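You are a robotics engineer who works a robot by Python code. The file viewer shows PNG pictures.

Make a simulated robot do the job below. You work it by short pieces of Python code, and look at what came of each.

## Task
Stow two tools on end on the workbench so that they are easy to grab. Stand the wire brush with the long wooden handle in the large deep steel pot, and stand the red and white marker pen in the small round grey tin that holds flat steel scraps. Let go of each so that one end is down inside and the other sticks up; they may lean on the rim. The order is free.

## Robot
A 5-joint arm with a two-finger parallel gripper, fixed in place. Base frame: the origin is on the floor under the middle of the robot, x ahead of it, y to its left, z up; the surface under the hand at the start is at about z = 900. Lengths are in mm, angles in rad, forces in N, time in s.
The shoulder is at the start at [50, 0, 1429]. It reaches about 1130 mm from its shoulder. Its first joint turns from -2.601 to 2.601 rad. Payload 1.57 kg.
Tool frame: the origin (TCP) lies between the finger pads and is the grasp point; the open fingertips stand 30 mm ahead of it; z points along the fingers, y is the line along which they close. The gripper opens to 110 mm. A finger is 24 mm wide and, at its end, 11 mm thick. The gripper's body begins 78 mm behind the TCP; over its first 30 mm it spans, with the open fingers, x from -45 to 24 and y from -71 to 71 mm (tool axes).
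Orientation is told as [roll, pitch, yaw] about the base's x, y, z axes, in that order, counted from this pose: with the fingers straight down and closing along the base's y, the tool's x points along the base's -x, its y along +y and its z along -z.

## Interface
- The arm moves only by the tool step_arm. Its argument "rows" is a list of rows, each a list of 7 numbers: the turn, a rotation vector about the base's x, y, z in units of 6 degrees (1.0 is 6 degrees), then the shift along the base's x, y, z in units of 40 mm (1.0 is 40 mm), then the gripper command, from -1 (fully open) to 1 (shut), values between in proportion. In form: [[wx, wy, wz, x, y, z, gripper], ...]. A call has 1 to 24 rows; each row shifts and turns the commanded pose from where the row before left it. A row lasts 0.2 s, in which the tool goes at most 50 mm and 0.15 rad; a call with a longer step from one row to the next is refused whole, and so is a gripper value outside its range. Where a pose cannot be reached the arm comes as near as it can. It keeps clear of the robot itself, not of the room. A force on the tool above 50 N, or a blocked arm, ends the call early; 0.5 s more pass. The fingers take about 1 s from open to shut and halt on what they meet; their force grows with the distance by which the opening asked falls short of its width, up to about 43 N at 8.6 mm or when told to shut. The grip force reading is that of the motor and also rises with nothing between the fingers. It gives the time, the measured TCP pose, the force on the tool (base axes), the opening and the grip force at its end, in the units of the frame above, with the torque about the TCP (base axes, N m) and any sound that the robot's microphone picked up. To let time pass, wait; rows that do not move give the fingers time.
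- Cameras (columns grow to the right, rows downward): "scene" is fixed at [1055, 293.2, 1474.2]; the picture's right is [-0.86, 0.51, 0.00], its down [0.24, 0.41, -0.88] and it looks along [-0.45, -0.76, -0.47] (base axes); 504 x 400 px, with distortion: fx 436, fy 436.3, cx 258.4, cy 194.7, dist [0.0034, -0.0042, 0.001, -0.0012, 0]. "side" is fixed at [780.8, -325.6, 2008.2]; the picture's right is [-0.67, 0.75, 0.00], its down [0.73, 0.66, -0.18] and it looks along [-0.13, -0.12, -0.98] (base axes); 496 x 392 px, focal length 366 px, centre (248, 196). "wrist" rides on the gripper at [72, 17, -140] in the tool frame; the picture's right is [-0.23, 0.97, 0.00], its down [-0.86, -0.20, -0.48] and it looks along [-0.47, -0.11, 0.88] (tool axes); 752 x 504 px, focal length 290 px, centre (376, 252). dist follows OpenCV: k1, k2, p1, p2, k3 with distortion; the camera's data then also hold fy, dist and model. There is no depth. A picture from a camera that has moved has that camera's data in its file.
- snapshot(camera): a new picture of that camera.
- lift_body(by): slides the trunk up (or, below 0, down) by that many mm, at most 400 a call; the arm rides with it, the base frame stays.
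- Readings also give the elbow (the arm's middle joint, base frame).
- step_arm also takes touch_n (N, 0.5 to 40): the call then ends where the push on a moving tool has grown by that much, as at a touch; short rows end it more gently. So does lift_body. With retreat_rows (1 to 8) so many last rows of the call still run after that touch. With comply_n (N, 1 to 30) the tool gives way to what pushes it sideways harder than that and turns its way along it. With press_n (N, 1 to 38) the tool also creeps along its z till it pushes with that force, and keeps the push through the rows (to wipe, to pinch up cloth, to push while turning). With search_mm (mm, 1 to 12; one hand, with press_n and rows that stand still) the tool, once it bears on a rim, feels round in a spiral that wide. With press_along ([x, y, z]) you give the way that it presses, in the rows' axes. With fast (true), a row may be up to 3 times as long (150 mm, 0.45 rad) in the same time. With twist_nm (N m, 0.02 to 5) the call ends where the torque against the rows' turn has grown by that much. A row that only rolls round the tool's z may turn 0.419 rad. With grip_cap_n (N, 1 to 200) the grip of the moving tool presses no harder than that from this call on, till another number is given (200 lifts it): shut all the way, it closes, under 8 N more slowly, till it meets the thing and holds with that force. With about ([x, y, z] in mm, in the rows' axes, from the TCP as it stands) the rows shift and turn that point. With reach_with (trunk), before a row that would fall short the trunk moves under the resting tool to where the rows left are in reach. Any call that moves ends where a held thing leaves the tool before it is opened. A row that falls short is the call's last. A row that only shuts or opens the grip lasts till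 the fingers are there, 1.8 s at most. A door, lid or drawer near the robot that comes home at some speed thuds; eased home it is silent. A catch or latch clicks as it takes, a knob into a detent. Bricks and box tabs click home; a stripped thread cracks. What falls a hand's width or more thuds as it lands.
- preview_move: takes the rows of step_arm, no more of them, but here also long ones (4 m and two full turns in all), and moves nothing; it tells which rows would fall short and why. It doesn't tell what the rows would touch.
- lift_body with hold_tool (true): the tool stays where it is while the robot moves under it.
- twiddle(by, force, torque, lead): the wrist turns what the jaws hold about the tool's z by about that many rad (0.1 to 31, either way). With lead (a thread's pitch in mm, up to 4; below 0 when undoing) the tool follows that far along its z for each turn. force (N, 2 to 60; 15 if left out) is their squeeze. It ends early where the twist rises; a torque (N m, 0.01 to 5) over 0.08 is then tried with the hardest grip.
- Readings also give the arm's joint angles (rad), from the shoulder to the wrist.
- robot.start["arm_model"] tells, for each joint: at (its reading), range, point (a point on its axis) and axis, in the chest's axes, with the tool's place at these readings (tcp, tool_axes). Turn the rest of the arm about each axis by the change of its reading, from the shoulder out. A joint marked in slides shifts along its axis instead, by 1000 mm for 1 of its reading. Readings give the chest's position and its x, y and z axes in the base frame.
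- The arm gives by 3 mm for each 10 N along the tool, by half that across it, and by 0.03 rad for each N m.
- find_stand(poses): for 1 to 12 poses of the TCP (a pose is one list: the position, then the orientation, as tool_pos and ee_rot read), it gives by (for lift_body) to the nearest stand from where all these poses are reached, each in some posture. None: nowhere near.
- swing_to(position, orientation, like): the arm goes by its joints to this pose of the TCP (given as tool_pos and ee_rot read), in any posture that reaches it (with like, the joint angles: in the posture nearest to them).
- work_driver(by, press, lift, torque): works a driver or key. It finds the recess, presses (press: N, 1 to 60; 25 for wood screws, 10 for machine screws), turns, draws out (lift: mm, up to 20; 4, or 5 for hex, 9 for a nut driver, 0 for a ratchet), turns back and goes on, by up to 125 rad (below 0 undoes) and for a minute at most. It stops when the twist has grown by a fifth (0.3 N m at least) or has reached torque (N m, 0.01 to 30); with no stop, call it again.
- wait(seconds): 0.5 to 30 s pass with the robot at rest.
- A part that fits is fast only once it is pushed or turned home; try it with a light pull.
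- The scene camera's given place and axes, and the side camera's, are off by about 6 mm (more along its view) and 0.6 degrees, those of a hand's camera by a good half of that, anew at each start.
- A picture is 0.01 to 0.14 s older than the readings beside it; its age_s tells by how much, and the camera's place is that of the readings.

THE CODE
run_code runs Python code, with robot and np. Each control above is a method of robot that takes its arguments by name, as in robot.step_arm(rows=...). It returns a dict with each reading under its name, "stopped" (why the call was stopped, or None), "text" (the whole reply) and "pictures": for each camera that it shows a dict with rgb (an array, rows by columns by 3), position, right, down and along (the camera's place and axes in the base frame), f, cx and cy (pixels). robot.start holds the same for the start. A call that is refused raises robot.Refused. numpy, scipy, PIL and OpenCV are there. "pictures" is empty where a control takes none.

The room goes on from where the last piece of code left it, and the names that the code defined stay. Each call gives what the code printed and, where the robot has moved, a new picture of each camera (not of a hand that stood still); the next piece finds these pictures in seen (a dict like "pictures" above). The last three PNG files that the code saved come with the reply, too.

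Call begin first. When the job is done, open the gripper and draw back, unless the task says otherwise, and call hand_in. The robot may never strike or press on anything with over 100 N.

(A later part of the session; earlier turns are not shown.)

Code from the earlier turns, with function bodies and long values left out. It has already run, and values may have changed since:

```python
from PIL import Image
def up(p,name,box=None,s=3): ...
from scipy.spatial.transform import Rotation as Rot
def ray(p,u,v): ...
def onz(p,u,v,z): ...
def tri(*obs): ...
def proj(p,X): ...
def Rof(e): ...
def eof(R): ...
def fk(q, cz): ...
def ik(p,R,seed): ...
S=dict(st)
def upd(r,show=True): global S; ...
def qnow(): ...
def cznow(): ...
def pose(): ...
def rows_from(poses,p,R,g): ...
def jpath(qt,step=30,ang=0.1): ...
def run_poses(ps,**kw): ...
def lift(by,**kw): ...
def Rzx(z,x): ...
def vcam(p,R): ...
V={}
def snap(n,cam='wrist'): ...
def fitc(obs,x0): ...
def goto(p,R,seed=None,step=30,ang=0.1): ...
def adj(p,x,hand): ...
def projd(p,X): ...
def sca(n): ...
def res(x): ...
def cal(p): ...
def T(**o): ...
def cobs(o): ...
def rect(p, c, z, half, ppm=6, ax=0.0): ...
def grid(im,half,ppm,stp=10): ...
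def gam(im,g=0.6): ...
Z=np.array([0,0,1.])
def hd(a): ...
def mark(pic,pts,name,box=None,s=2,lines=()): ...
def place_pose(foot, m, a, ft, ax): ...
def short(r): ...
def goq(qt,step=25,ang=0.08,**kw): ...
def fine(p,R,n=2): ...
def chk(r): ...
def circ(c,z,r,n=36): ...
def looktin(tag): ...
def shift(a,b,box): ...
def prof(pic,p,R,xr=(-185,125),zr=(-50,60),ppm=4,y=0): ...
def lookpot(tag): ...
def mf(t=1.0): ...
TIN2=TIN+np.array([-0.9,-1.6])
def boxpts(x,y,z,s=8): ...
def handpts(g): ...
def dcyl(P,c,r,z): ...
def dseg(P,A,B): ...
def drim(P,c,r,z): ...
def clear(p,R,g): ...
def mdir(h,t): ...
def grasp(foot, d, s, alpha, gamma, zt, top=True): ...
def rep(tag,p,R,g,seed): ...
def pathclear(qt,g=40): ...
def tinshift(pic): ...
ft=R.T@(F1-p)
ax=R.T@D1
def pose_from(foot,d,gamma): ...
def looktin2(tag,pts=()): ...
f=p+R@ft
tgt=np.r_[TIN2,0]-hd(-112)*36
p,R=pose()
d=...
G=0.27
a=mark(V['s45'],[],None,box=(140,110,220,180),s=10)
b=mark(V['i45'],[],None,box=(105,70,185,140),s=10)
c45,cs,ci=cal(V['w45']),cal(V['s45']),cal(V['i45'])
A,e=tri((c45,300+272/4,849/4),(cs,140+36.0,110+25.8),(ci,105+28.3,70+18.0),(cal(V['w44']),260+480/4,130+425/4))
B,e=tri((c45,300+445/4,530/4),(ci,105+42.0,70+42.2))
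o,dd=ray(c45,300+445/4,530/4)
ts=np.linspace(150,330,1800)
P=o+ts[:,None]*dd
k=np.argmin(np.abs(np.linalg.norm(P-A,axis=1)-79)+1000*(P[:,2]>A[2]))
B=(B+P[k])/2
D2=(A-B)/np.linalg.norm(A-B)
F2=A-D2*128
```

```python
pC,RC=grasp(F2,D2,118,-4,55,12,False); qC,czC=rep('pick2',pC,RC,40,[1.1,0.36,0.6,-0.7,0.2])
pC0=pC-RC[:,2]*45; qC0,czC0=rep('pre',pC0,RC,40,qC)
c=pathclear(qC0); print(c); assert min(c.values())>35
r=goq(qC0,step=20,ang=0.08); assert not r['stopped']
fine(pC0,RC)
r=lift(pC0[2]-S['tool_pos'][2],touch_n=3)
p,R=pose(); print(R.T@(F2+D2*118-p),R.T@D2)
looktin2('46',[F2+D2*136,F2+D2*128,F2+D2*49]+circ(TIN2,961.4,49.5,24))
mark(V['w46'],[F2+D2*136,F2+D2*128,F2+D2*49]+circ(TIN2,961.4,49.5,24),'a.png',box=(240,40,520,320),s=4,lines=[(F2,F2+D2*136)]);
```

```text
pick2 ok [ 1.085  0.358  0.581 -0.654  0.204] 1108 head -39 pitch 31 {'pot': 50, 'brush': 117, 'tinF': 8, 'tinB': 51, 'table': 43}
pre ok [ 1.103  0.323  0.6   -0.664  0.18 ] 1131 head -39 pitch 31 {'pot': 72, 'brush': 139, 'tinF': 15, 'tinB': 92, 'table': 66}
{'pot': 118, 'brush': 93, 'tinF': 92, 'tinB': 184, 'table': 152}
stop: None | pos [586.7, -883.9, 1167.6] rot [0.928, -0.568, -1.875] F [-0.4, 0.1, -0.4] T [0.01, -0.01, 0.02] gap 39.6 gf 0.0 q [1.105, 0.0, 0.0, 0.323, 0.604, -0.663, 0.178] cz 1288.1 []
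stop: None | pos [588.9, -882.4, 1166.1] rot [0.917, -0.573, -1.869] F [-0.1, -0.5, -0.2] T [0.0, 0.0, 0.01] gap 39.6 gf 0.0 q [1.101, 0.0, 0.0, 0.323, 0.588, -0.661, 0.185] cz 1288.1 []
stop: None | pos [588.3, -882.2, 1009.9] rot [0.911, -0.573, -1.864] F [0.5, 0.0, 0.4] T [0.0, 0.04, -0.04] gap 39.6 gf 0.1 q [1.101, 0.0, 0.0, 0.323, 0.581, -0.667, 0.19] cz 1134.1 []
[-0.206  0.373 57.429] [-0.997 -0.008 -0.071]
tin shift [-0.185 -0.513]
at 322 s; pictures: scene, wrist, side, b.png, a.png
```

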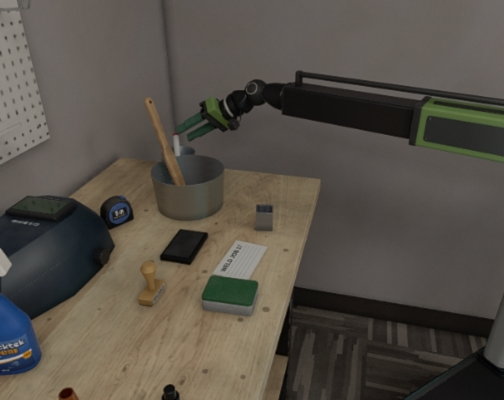

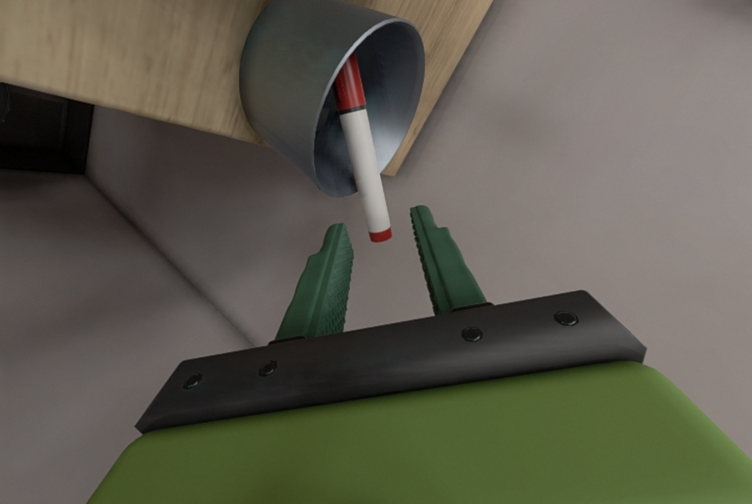

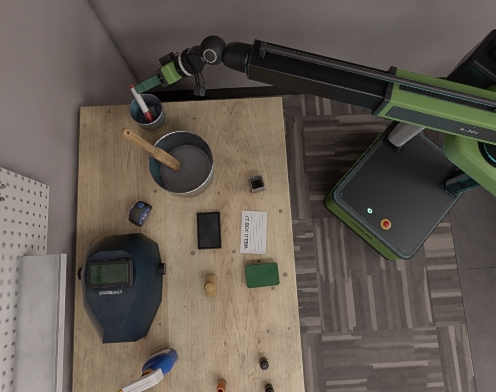

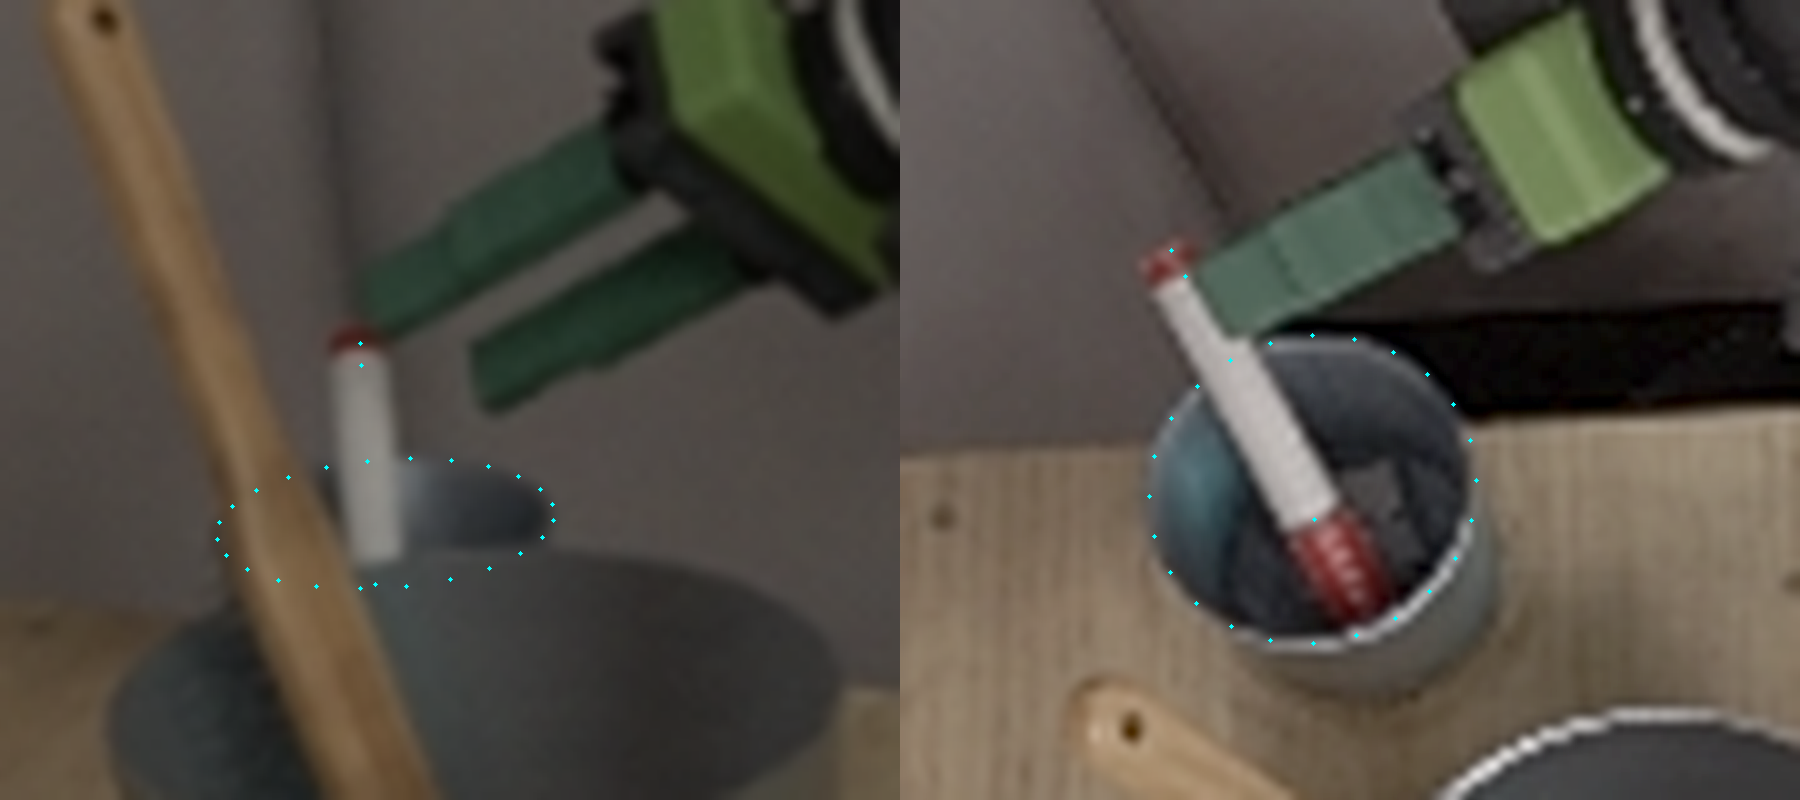

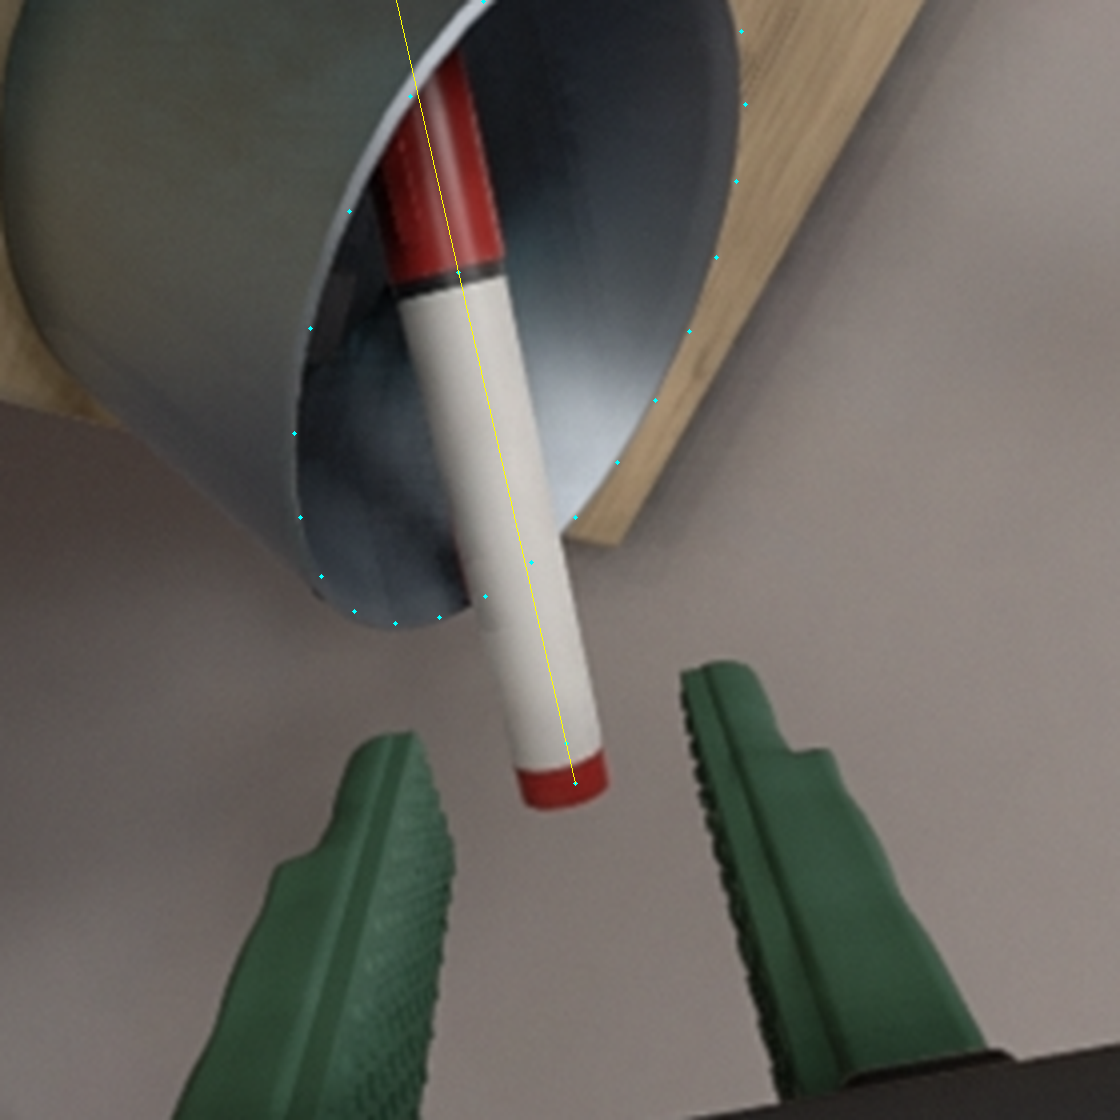

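```python
F2=F2-RC[:,1]*1.5; pC=pC-RC[:,1]*1.5
p0,_=pose()
for k in range(1,6):
    tgt=p0+(pC-p0)*k/5; p,R=pose(); d=tgt-p; d[2]=0
    r=upd(robot.step_arm(rows=[[0,0,0,float(d[0]/80),float(d[1]/80),0,G]]*2),show=False); assert not r['stopped'] and not short(r)
    r=upd(robot.lift_body(by=float(tgt[2]-S['tool_pos'][2])),show=False); assert not r['stopped']
p,R=pose(); print(p,R.T@(F2+D2*118-p),R.T@D2,S['contact_force'])
looktin2('47',[F2+D2*136,F2+D2*128,F2+D2*49])
mark(V['w47'],[F2+D2*136,F2+D2*128,F2+D2*49]+circ(TIN2,961.4,49.5,24),'a.png',box=(240,40,520,320),s=4,lines=[(F2,F2+D2*136)]);
```

```text
[ 618.7 -906.4  985.7] [-1.203 -1.033 11.679] [-0.998 -0.005 -0.069] [0.7, -1.0, 0.3]
tin shift [-0.235 -0.526]
at 330 s; pictures: scene, wrist, side, b.png, a.png
```

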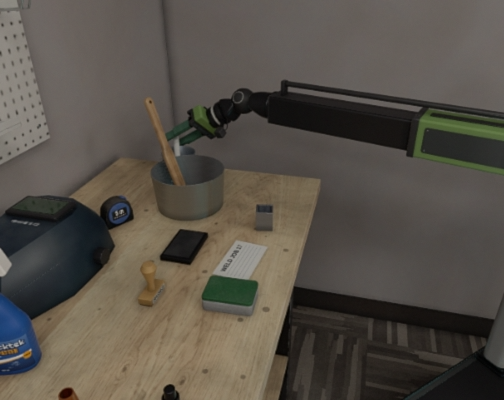

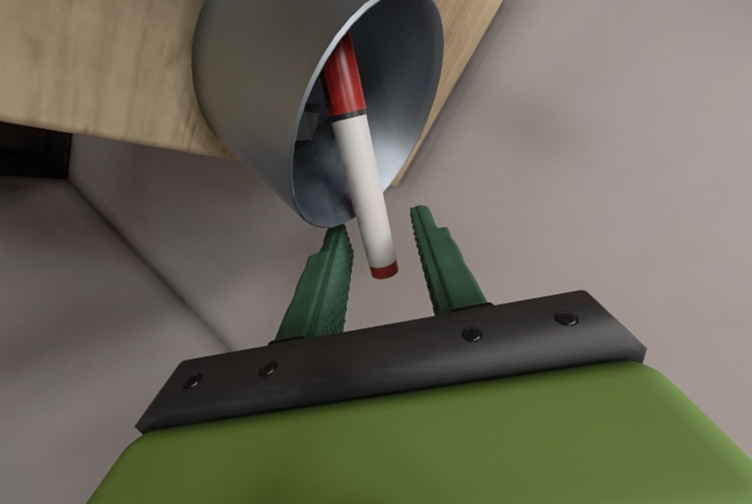

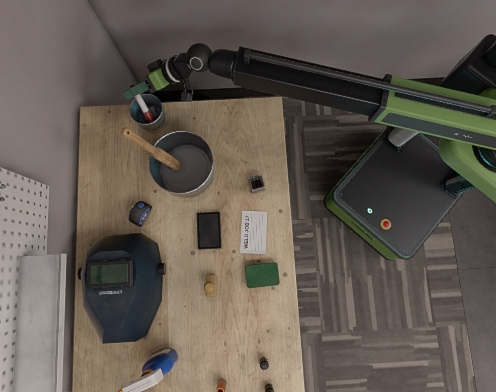

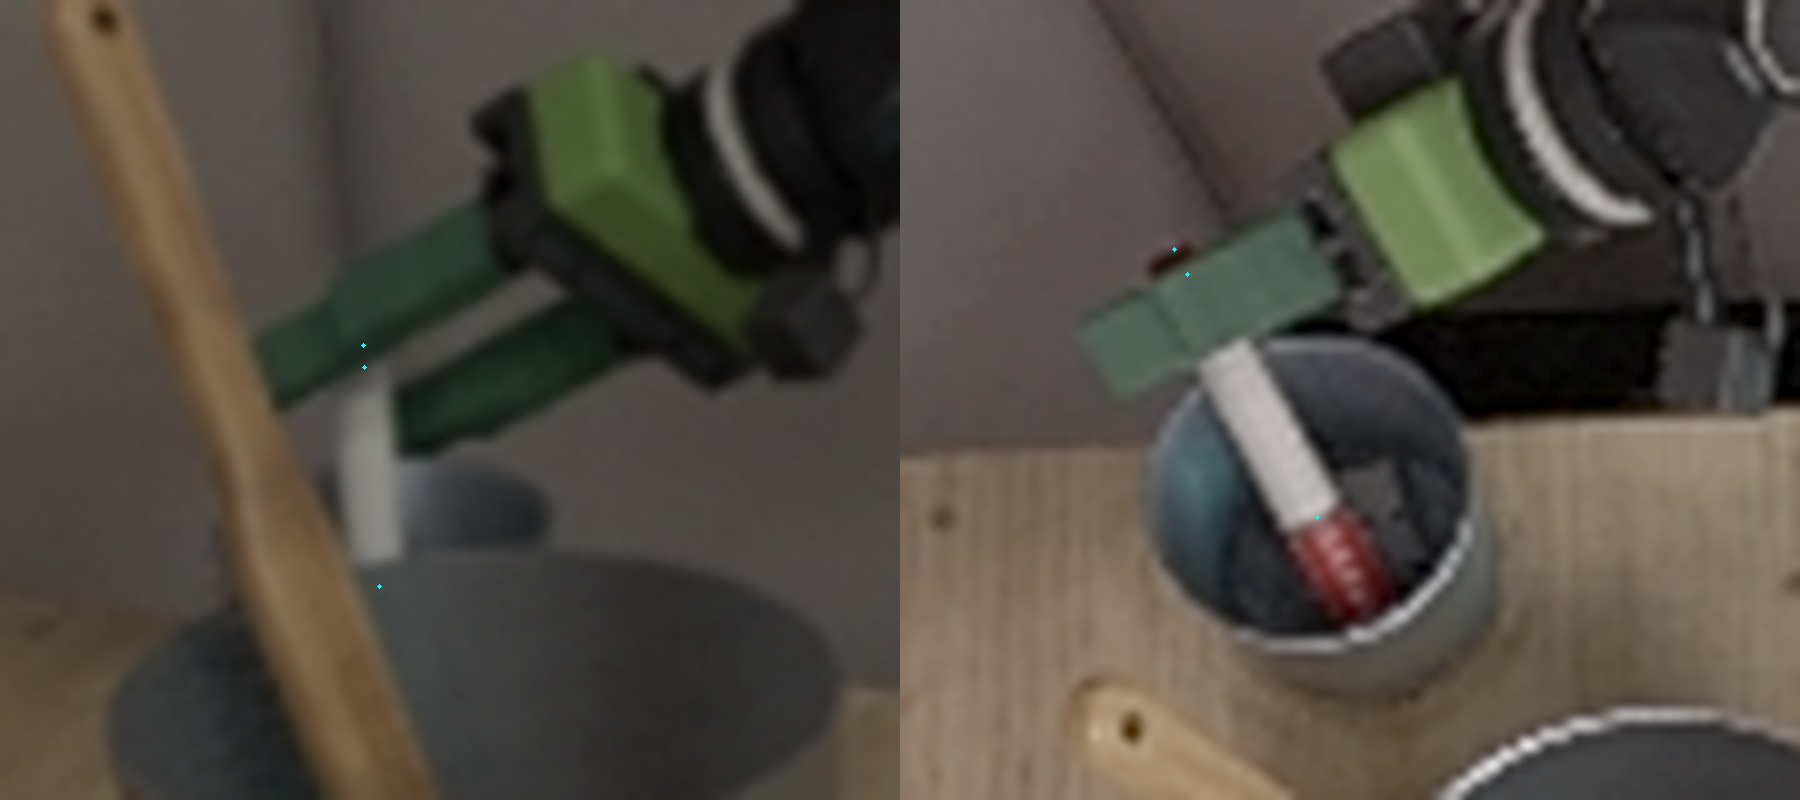

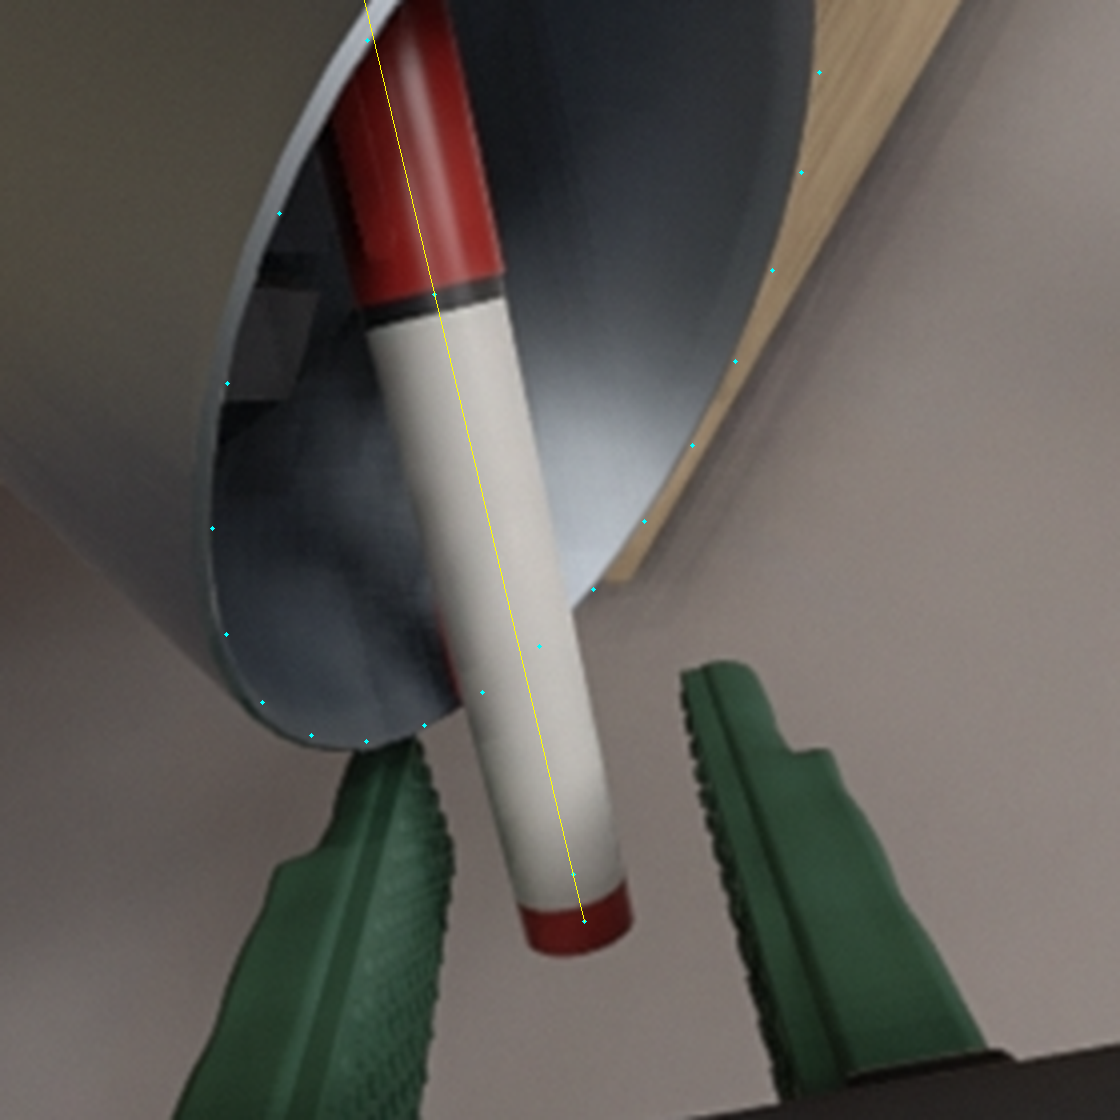

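```python
rows=[[0,0,0,0,0,0,float(g)] for g in np.linspace(0.35,0.72,7)]+[[0,0,0,0,0,0,1.0]]*4
G=1.0
chk(upd(robot.step_arm(rows=rows,grip_cap_n=18)))
p,R=pose(); ft=R.T@(F2-p); ax=R.T@D2; ft[1]=0; ax[1]=0; ax/=np.linalg.norm(ax); print(ft,ax)
snap('w48')
chk(lift(15))
pS,RS=place_pose(np.r_[TIN2,926]+hd(-30)*12,mdir(-30,3),-34,ft,ax)
qS,czS=rep('upright',pS,RS,17,[1.05,0.33,1.1,-0.4,-1.1])
p,R=pose(); fa=p+R@ft; fb=pS+RS@ft; rv=Rot.from_matrix(RS@R.T).as_rotvec()
plan=[];seed=qnow()
for k in range(1,8):
    RR_=Rot.from_rotvec(rv*k/7).as_matrix()@R; f=fa+(fb-fa)*min(1,k/5); pp_=f-RR_@ft
    seed,cz=rep(k,pp_,RR_,17,seed); plan.append((seed,cz,pp_,RR_))
```

```text
stop: None | pos [618.1, -907.5, 985.0] rot [0.917, -0.569, -1.868] F [0.6, 0.1, -0.4] T [-0.02, 0.01, 0.01] gap 15.7 gf 17.1 q [1.084, 0.0, 0.0, 0.36, 0.571, -0.656, 0.211] cz 1108.0 []
[117.123   0.     19.509] [-0.997  0.    -0.071]
stop: None | pos [618.3, -907.3, 999.6] rot [0.92, -0.571, -1.87] F [0.0, 0.1, 0.8] T [-0.04, 0.02, -0.01] gap 15.7 gf 17.4 q [1.084, 0.0, 0.0, 0.36, 0.574, -0.653, 0.208] cz 1123.0 []
upright ok [ 1.066  0.313  1.304 -0.487 -1.338] 1074 head -34 pitch 7 {'pot': 46, 'brush': 93, 'tinF': 67, 'tinB': 72, 'table': 55}
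1 ok [ 1.08   0.353  0.626 -0.598  0.037] 1120 head -40 pitch 27 {'pot': 53, 'brush': 117, 'tinF': 22, 'tinB': 64, 'table': 77}
2 ok [ 1.077  0.348  0.697 -0.548 -0.152] 1117 head -40 pitch 24 {'pot': 51, 'brush': 111, 'tinF': 33, 'tinB': 67, 'table': 89}
3 ok [ 1.074  0.342  0.792 -0.509 -0.363] 1111 head -40 pitch 20 {'pot': 52, 'brush': 106, 'tinF': 42, 'tinB': 70, 'table': 82}
4 ok [ 1.072  0.337  0.91  -0.482 -0.597] 1104 head -39 pitch 17 {'pot': 58, 'brush': 102, 'tinF': 51, 'tinB': 72, 'table': 75}
5 ok [ 1.073  0.332  1.044 -0.47  -0.846] 1096 head -38 pitch 13 {'pot': 65, 'brush': 100, 'tinF': 58, 'tinB': 74, 'table': 68}
6 ok [ 1.068  0.322  1.177 -0.47  -1.095] 1086 head -36 pitch 10 {'pot': 61, 'brush': 95, 'tinF': 63, 'tinB': 74, 'table': 61}
7 ok [ 1.066  0.313  1.304 -0.487 -1.338] 1074 head -34 pitch 7 {'pot': 46, 'brush': 93, 'tinF': 67, 'tinB': 72, 'table': 55}
at 334 s; pictures: scene, wrist, side
```

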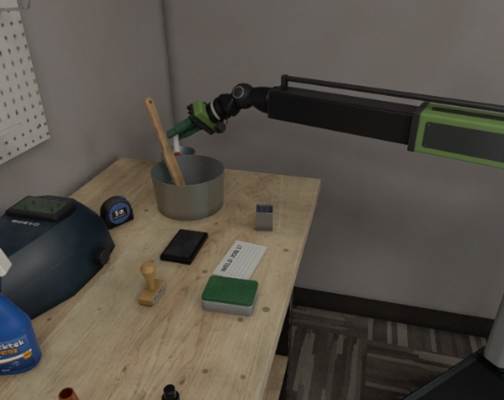

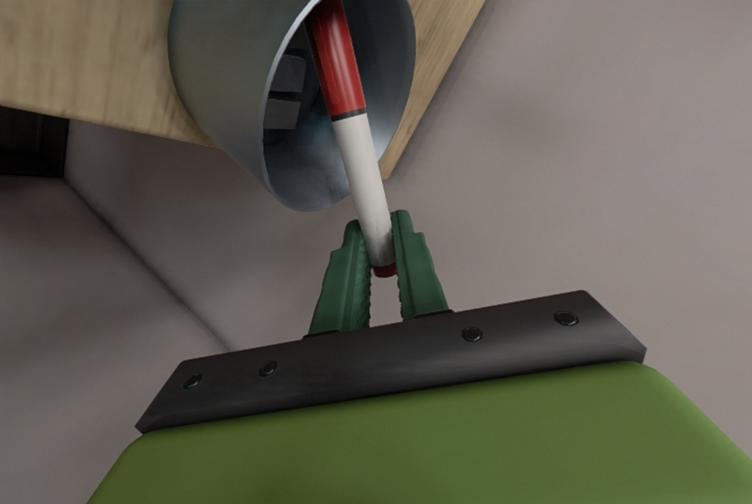

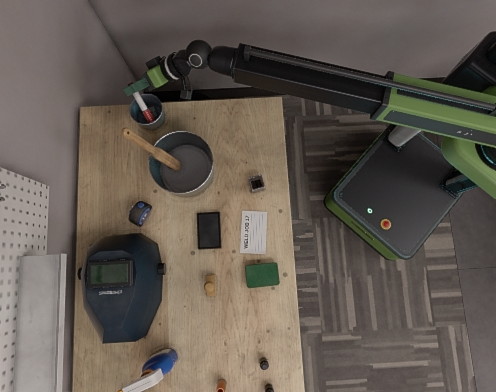

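```python
for q,cz,pp_,RR_ in plan:
    chk(goq(q,step=6,ang=0.04,touch_n=4)); r=upd(robot.lift_body(by=float(cz-cznow())),show=False); chk(r)
fine(pS,RS)
p,R=pose(); print('   foot',p+R@ft-np.r_[TIN2,0],R@ax)
def look3(tag):
    p,R=pose(); f=p+R@ft; a=R@ax; rel=f[:2]-TIN2
    print('foot rho %.1f lat %.1f z %.1f | lean out %.1f lat %.1f deg'%(rel@hd(-30)[:2],rel@hd(60)[:2],f[2],np.degrees(a@hd(-30)),np.degrees(a@hd(60))))
    pts=[f,f+a*49,f+a*136]+circ(TIN2,961.4,49.5,24)
    looktin2(tag,pts)
    mark(V['w'+tag],pts,'a.png',box=(220,0,520,320),s=3.5,lines=[(f,f+a*136)])
look3('49')
```

```text
stop: None | pos [622.1, -906.7, 1013.7] rot [0.92, -0.703, -1.811] F [-0.3, -0.1, -0.2] T [-0.02, -0.03, 0.02] gap 15.7 gf 17.2 q [1.082, 0.0, 0.0, 0.354, 0.625, -0.606, 0.033] cz 1124.5 []
stop: None | pos [627.6, -904.8, 1023.3] rot [0.932, -0.834, -1.773] F [-0.3, 0.4, -0.7] T [0.0, 0.01, 0.03] gap 15.7 gf 17.0 q [1.077, 0.0, 0.0, 0.347, 0.693, -0.548, -0.143] cz 1117.6 []
stop: None | pos [632.1, -901.3, 1036.1] rot [0.916, -0.971, -1.708] F [-0.3, 0.1, 0.4] T [0.0, 0.01, -0.01] gap 15.7 gf 16.9 q [1.072, 0.0, 0.0, 0.34, 0.78, -0.504, -0.349] cz 1117.6 []
stop: None | pos [637.4, -899.1, 1044.7] rot [0.877, -1.107, -1.612] F [0.2, -0.3, 0.2] T [0.0, -0.03, 0.03] gap 15.7 gf 17.2 q [1.073, 0.0, 0.0, 0.34, 0.909, -0.483, -0.6] cz 1111.7 []
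stop: None | pos [641.5, -891.4, 1050.3] rot [0.797, -1.236, -1.485] F [0.1, -1.0, -0.5] T [0.0, 0.02, -0.01] gap 15.7 gf 16.5 q [1.073, 0.0, 0.0, 0.333, 1.042, -0.471, -0.846] cz 1105.8 []
stop: None | pos [644.8, -875.4, 1051.8] rot [0.591, -1.352, -1.233] F [-0.3, 0.1, 0.8] T [-0.01, 0.0, 0.03] gap 15.7 gf 17.3 q [1.068, 0.0, 0.0, 0.323, 1.161, -0.469, -1.079] cz 1095.9 []
stop: None | pos [650.2, -861.7, 1054.3] rot [-0.016, -1.447, -0.575] F [-0.6, -1.4, 0.1] T [0.01, 0.01, -0.04] gap 15.7 gf 16.8 q [1.065, 0.0, 0.0, 0.312, 1.304, -0.485, -1.335] cz 1083.6 []
   foot [ 10.25   -5.475 927.438] [ 0.05  -0.03   0.998]
foot rho 11.6 lat 0.4 z 927.4 | lean out 3.4 lat -0.0 deg
tin shift [-0.241 -0.547]
at 348 s; pictures: scene, wrist, side, b.png, a.png
```

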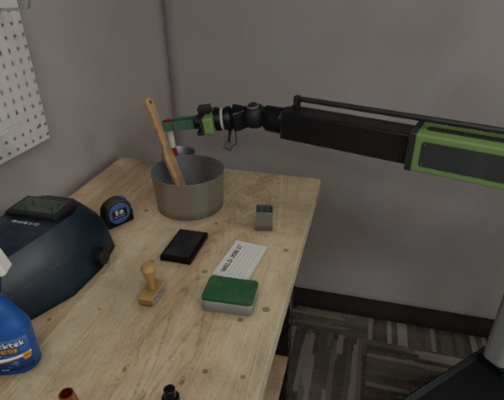

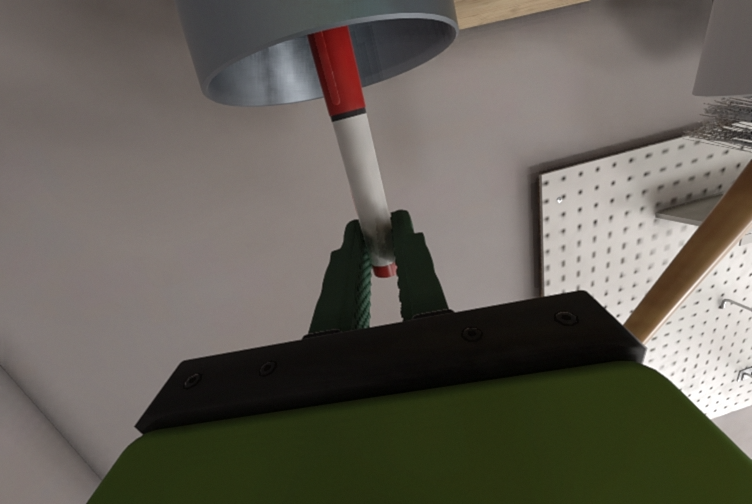

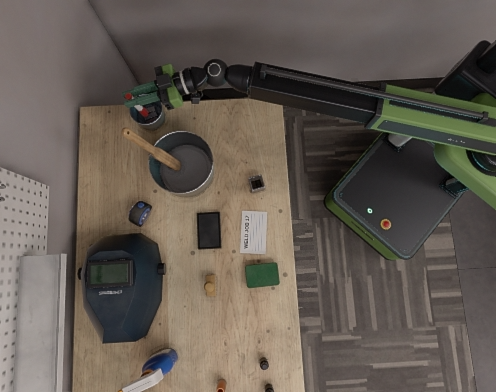

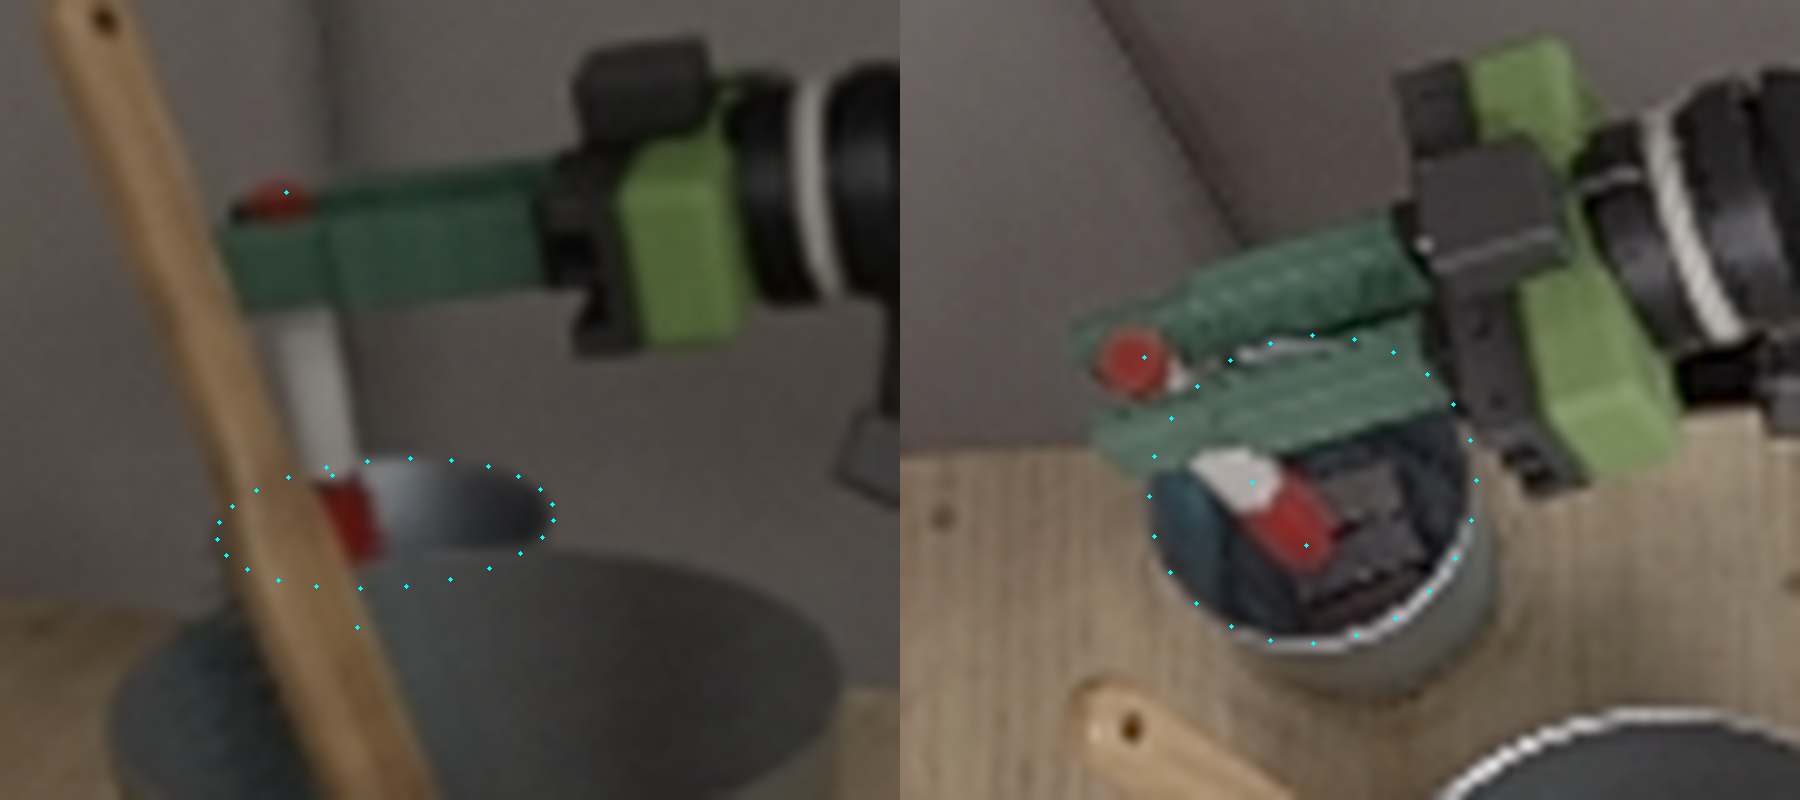

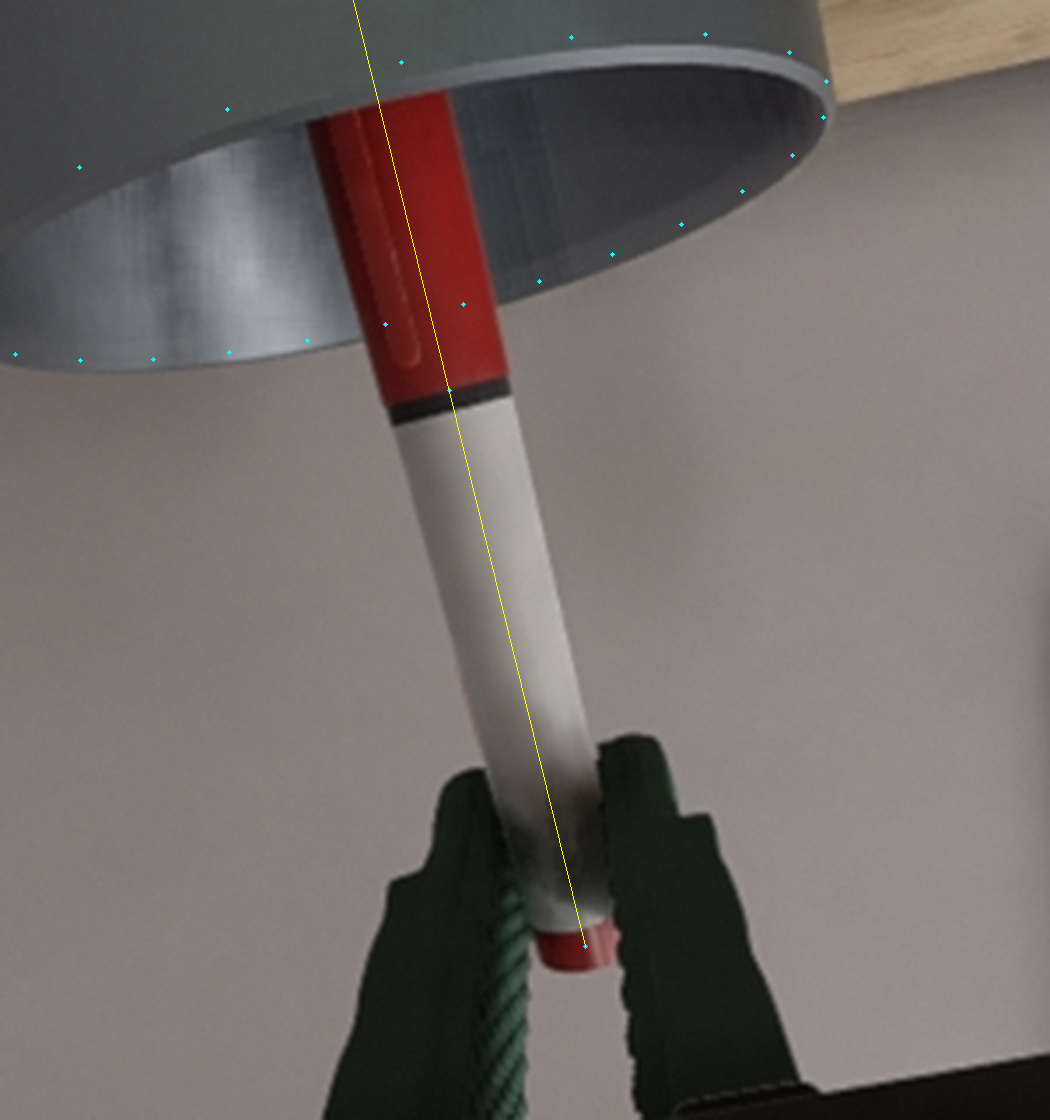

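```python
def hmove(d,n=2):
    r=upd(robot.step_arm(rows=[[0,0,0,float(d[0]/40/n),float(d[1]/40/n),0,G]]*n),show=False); assert not r['stopped'] and not short(r),r['text']; return r
def frel():
    p,R=pose(); f=p+R@ft; rel=f[:2]-TIN2; return np.array([rel@hd(-30)[:2],rel@hd(60)[:2],f[2]])
chk(lift(914-frel()[2]))
hmove(hd(-30)*(24-frel()[0]),4)
tb=(128,119,168,132); ref=snap('ref','side'); f0=mf(1.5)
for i in range(10):
    hmove(hd(-30)*1.3)
    f=mf(1.0)-f0; sh=shift(ref,snap('tmp','side'),tb)
    print(i,frel(),'push %.2f'%(-f@hd(-30)),sh)
    if np.linalg.norm(sh)>0.12 or -f@hd(-30)>0.7: break
look3('50')
```

```text
stop: None | pos [649.3, -860.9, 1031.8] rot [-0.02, -1.445, -0.572] F [-0.4, 0.0, -1.0] T [-0.01, -0.02, 0.0] gap 15.7 gf 16.9 q [1.065, 0.0, 0.0, 0.312, 1.297, -0.487, -1.332] cz 1062.4 []
0 [ 24.778   1.923 914.155] push 0.12 [ 0.016 -0.01 ]
1 [ 26.028   1.538 912.137] push -0.09 [-0.008  0.017]
2 [ 27.666   1.273 913.046] push -0.08 [-0.015  0.011]
3 [ 28.002   0.89  913.746] push -0.00 [-0.012  0.024]
4 [ 30.461   0.231 912.946] push -0.14 [-0.016  0.01 ]
5 [ 29.455   1.428 913.646] push -0.22 [-0.006  0.017]
6 [ 33.61    2.81  912.751] push -0.16 [-0.037  0.021]
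7 [ 34.67    1.574 913.251] push -0.08 [-0.006  0.01 ]
8 [ 36.658   1.687 912.455] push 0.47 [-0.07   0.052]
9 [ 37.442   2.135 912.842] push 0.57 [-0.261  0.133]
foot rho 37.4 lat 2.1 z 912.8 | lean out 3.3 lat -0.1 deg
tin shift [-0.603 -0.415]
at 369 s; pictures: scene, wrist, side, b.png, a.png
```

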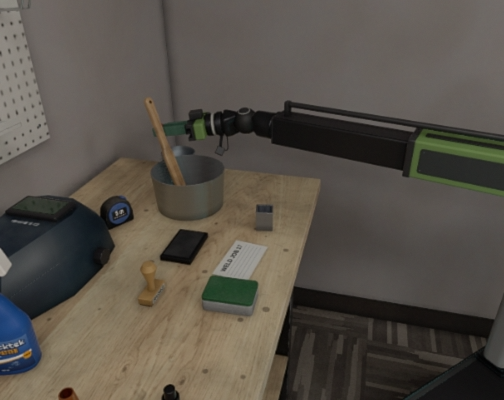

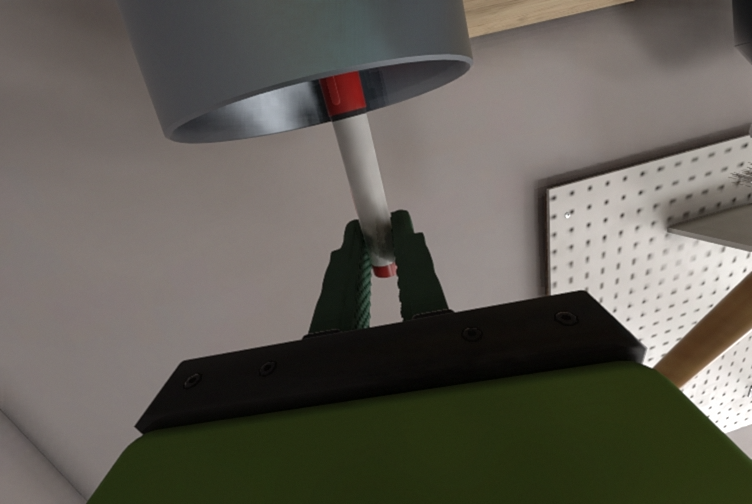

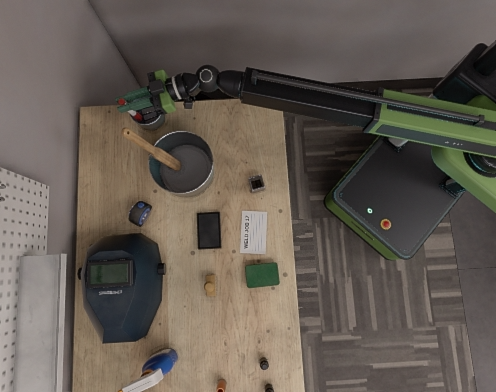

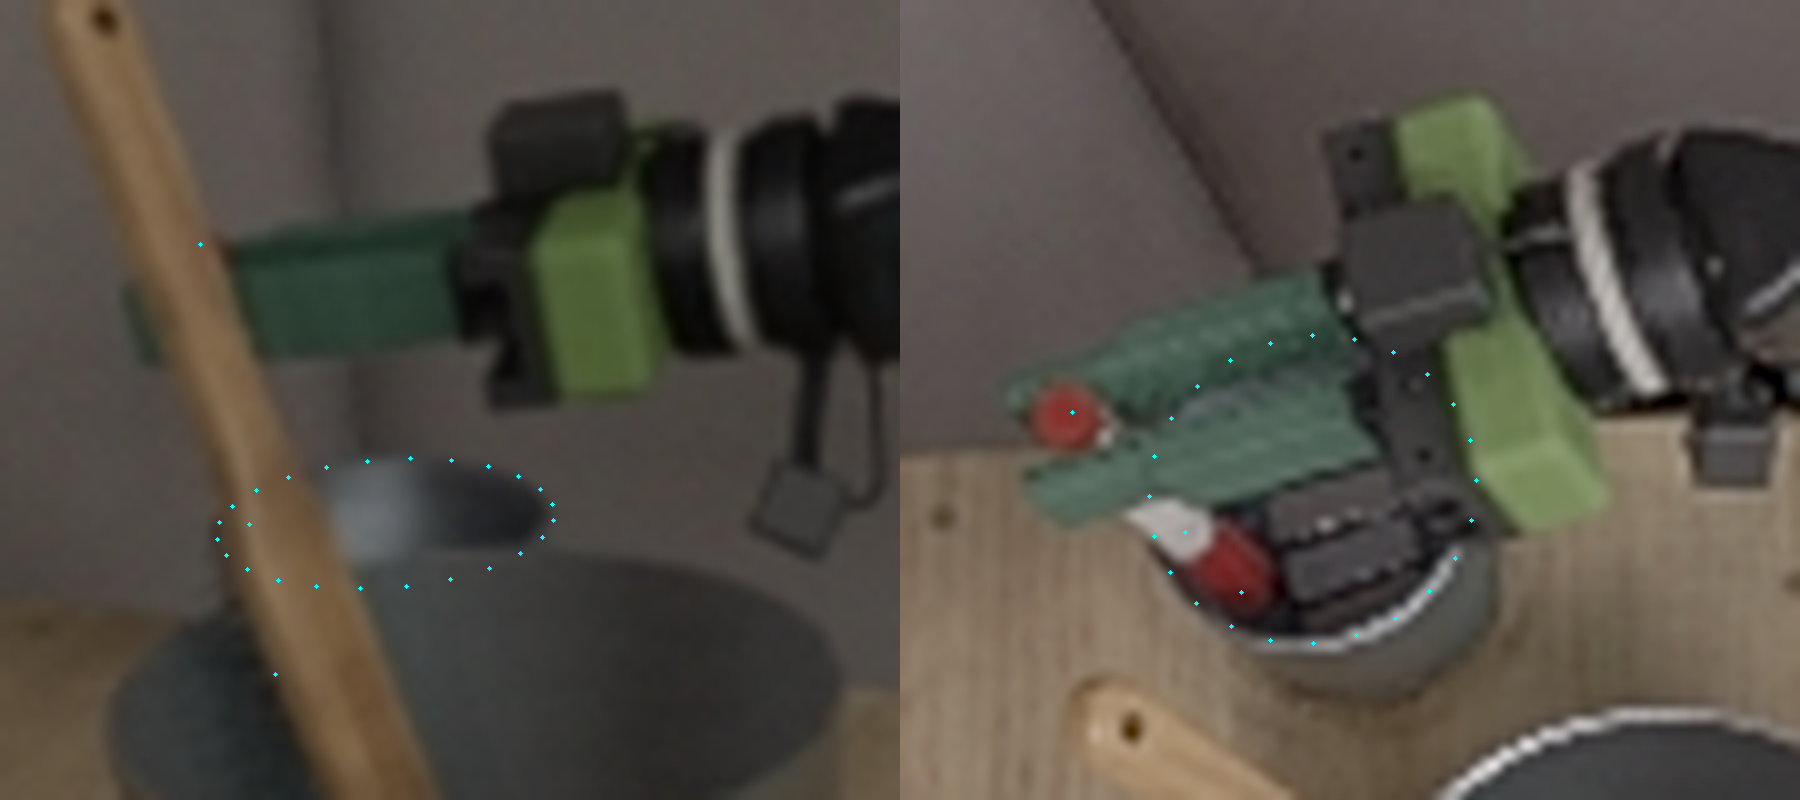

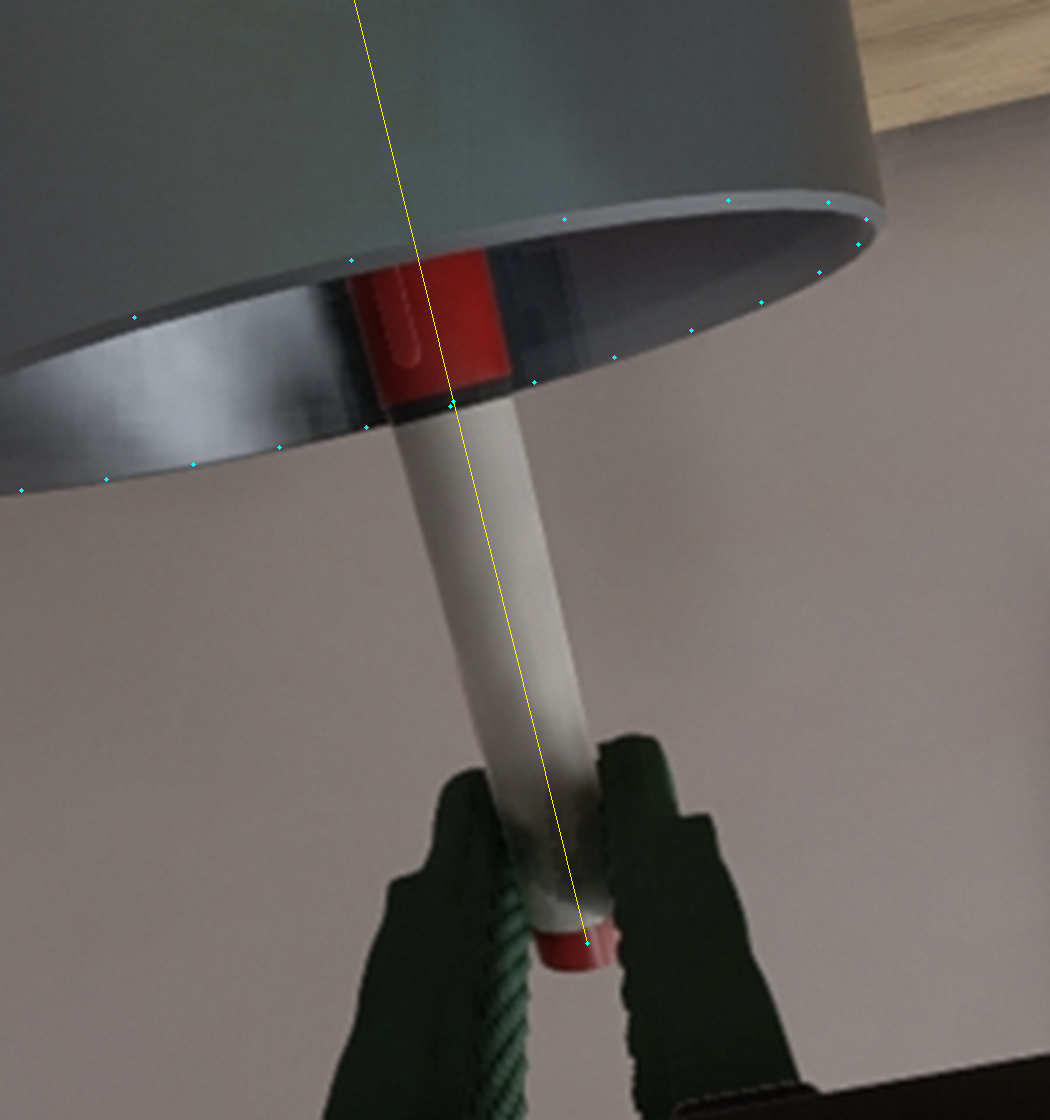

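```python
hmove(-hd(-30)*4)
pS,RS=place_pose(np.r_[TIN2,913]+hd(-30)*33+hd(60)*1.0,mdir(-30,1.0),-34,ft,ax)
print(clear(pS-Z*12,RS,36))
fine(pS,RS,n=3)
print(frel())
d=hd(-30)*(34.3-frel()[0])
if np.linalg.norm(d)>0.8: hmove(d)
print(frel())
ref2=snap('ref2','side')
r=lift(908-frel()[2],touch_n=2.0)
for i in range(9):
    f=mf(1.0)-f0; print(frel(),f)
    if f[2]>0.7: break
    upd(robot.lift_body(by=-1.0),show=False)
print('tin',shift(ref2,snap('tmp','side'),tb))
look3('51')
```

```text
{'pot': 33, 'brush': 79, 'tinF': 43, 'tinB': 41, 'table': 25}
stop: None | pos [665.5, -867.4, 1040.3] rot [-0.006, -1.48, -0.586] F [-1.8, 0.4, 0.1] T [0.01, 0.02, 0.01] gap 15.7 gf 17.2 q [1.052, 0.0, 0.0, 0.326, 1.368, -0.468, -1.391] cz 1062.5 []
stop: None | pos [663.9, -868.7, 1041.6] rot [-0.005, -1.48, -0.589] F [0.2, 0.5, 0.0] T [-0.01, -0.02, -0.02] gap 15.7 gf 17.1 q [1.056, 0.0, 0.0, 0.326, 1.37, -0.471, -1.393] cz 1062.5 []
[ 32.48    0.884 923.19 ]
[ 35.312  -0.022 922.09 ]
stop: None | pos [666.3, -870.8, 1025.9] rot [-0.006, -1.481, -0.586] F [0.2, -0.2, 0.3] T [0.0, 0.0, 0.01] gap 15.7 gf 17.3 q [1.054, 0.0, 0.0, 0.328, 1.374, -0.469, -1.395] cz 1048.3 []
[ 35.724   0.227 907.599] [ 0.13 -0.11 -0.04]
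[ 34.193  -0.127 908.09 ] [ 0.1  -0.02 -0.18]
[ 35.04   -0.581 906.308] [-0.06 -0.13  0.17]
[ 34.67   -0.489 905.89 ] [ 0.02 -0.05  0.01]
[ 34.651  -0.017 904.765] [-0.05  0.01 -0.08]
[ 35.437  -1.118 904.927] [ 0.29 -0.17  3.64]
tin [ 0.056 -0.038]
foot rho 35.4 lat -1.1 z 904.9 | lean out 0.9 lat -0.0 deg
tin shift [-0.503 -0.486]
at 382 s; pictures: scene, wrist, side, b.png, a.png
```

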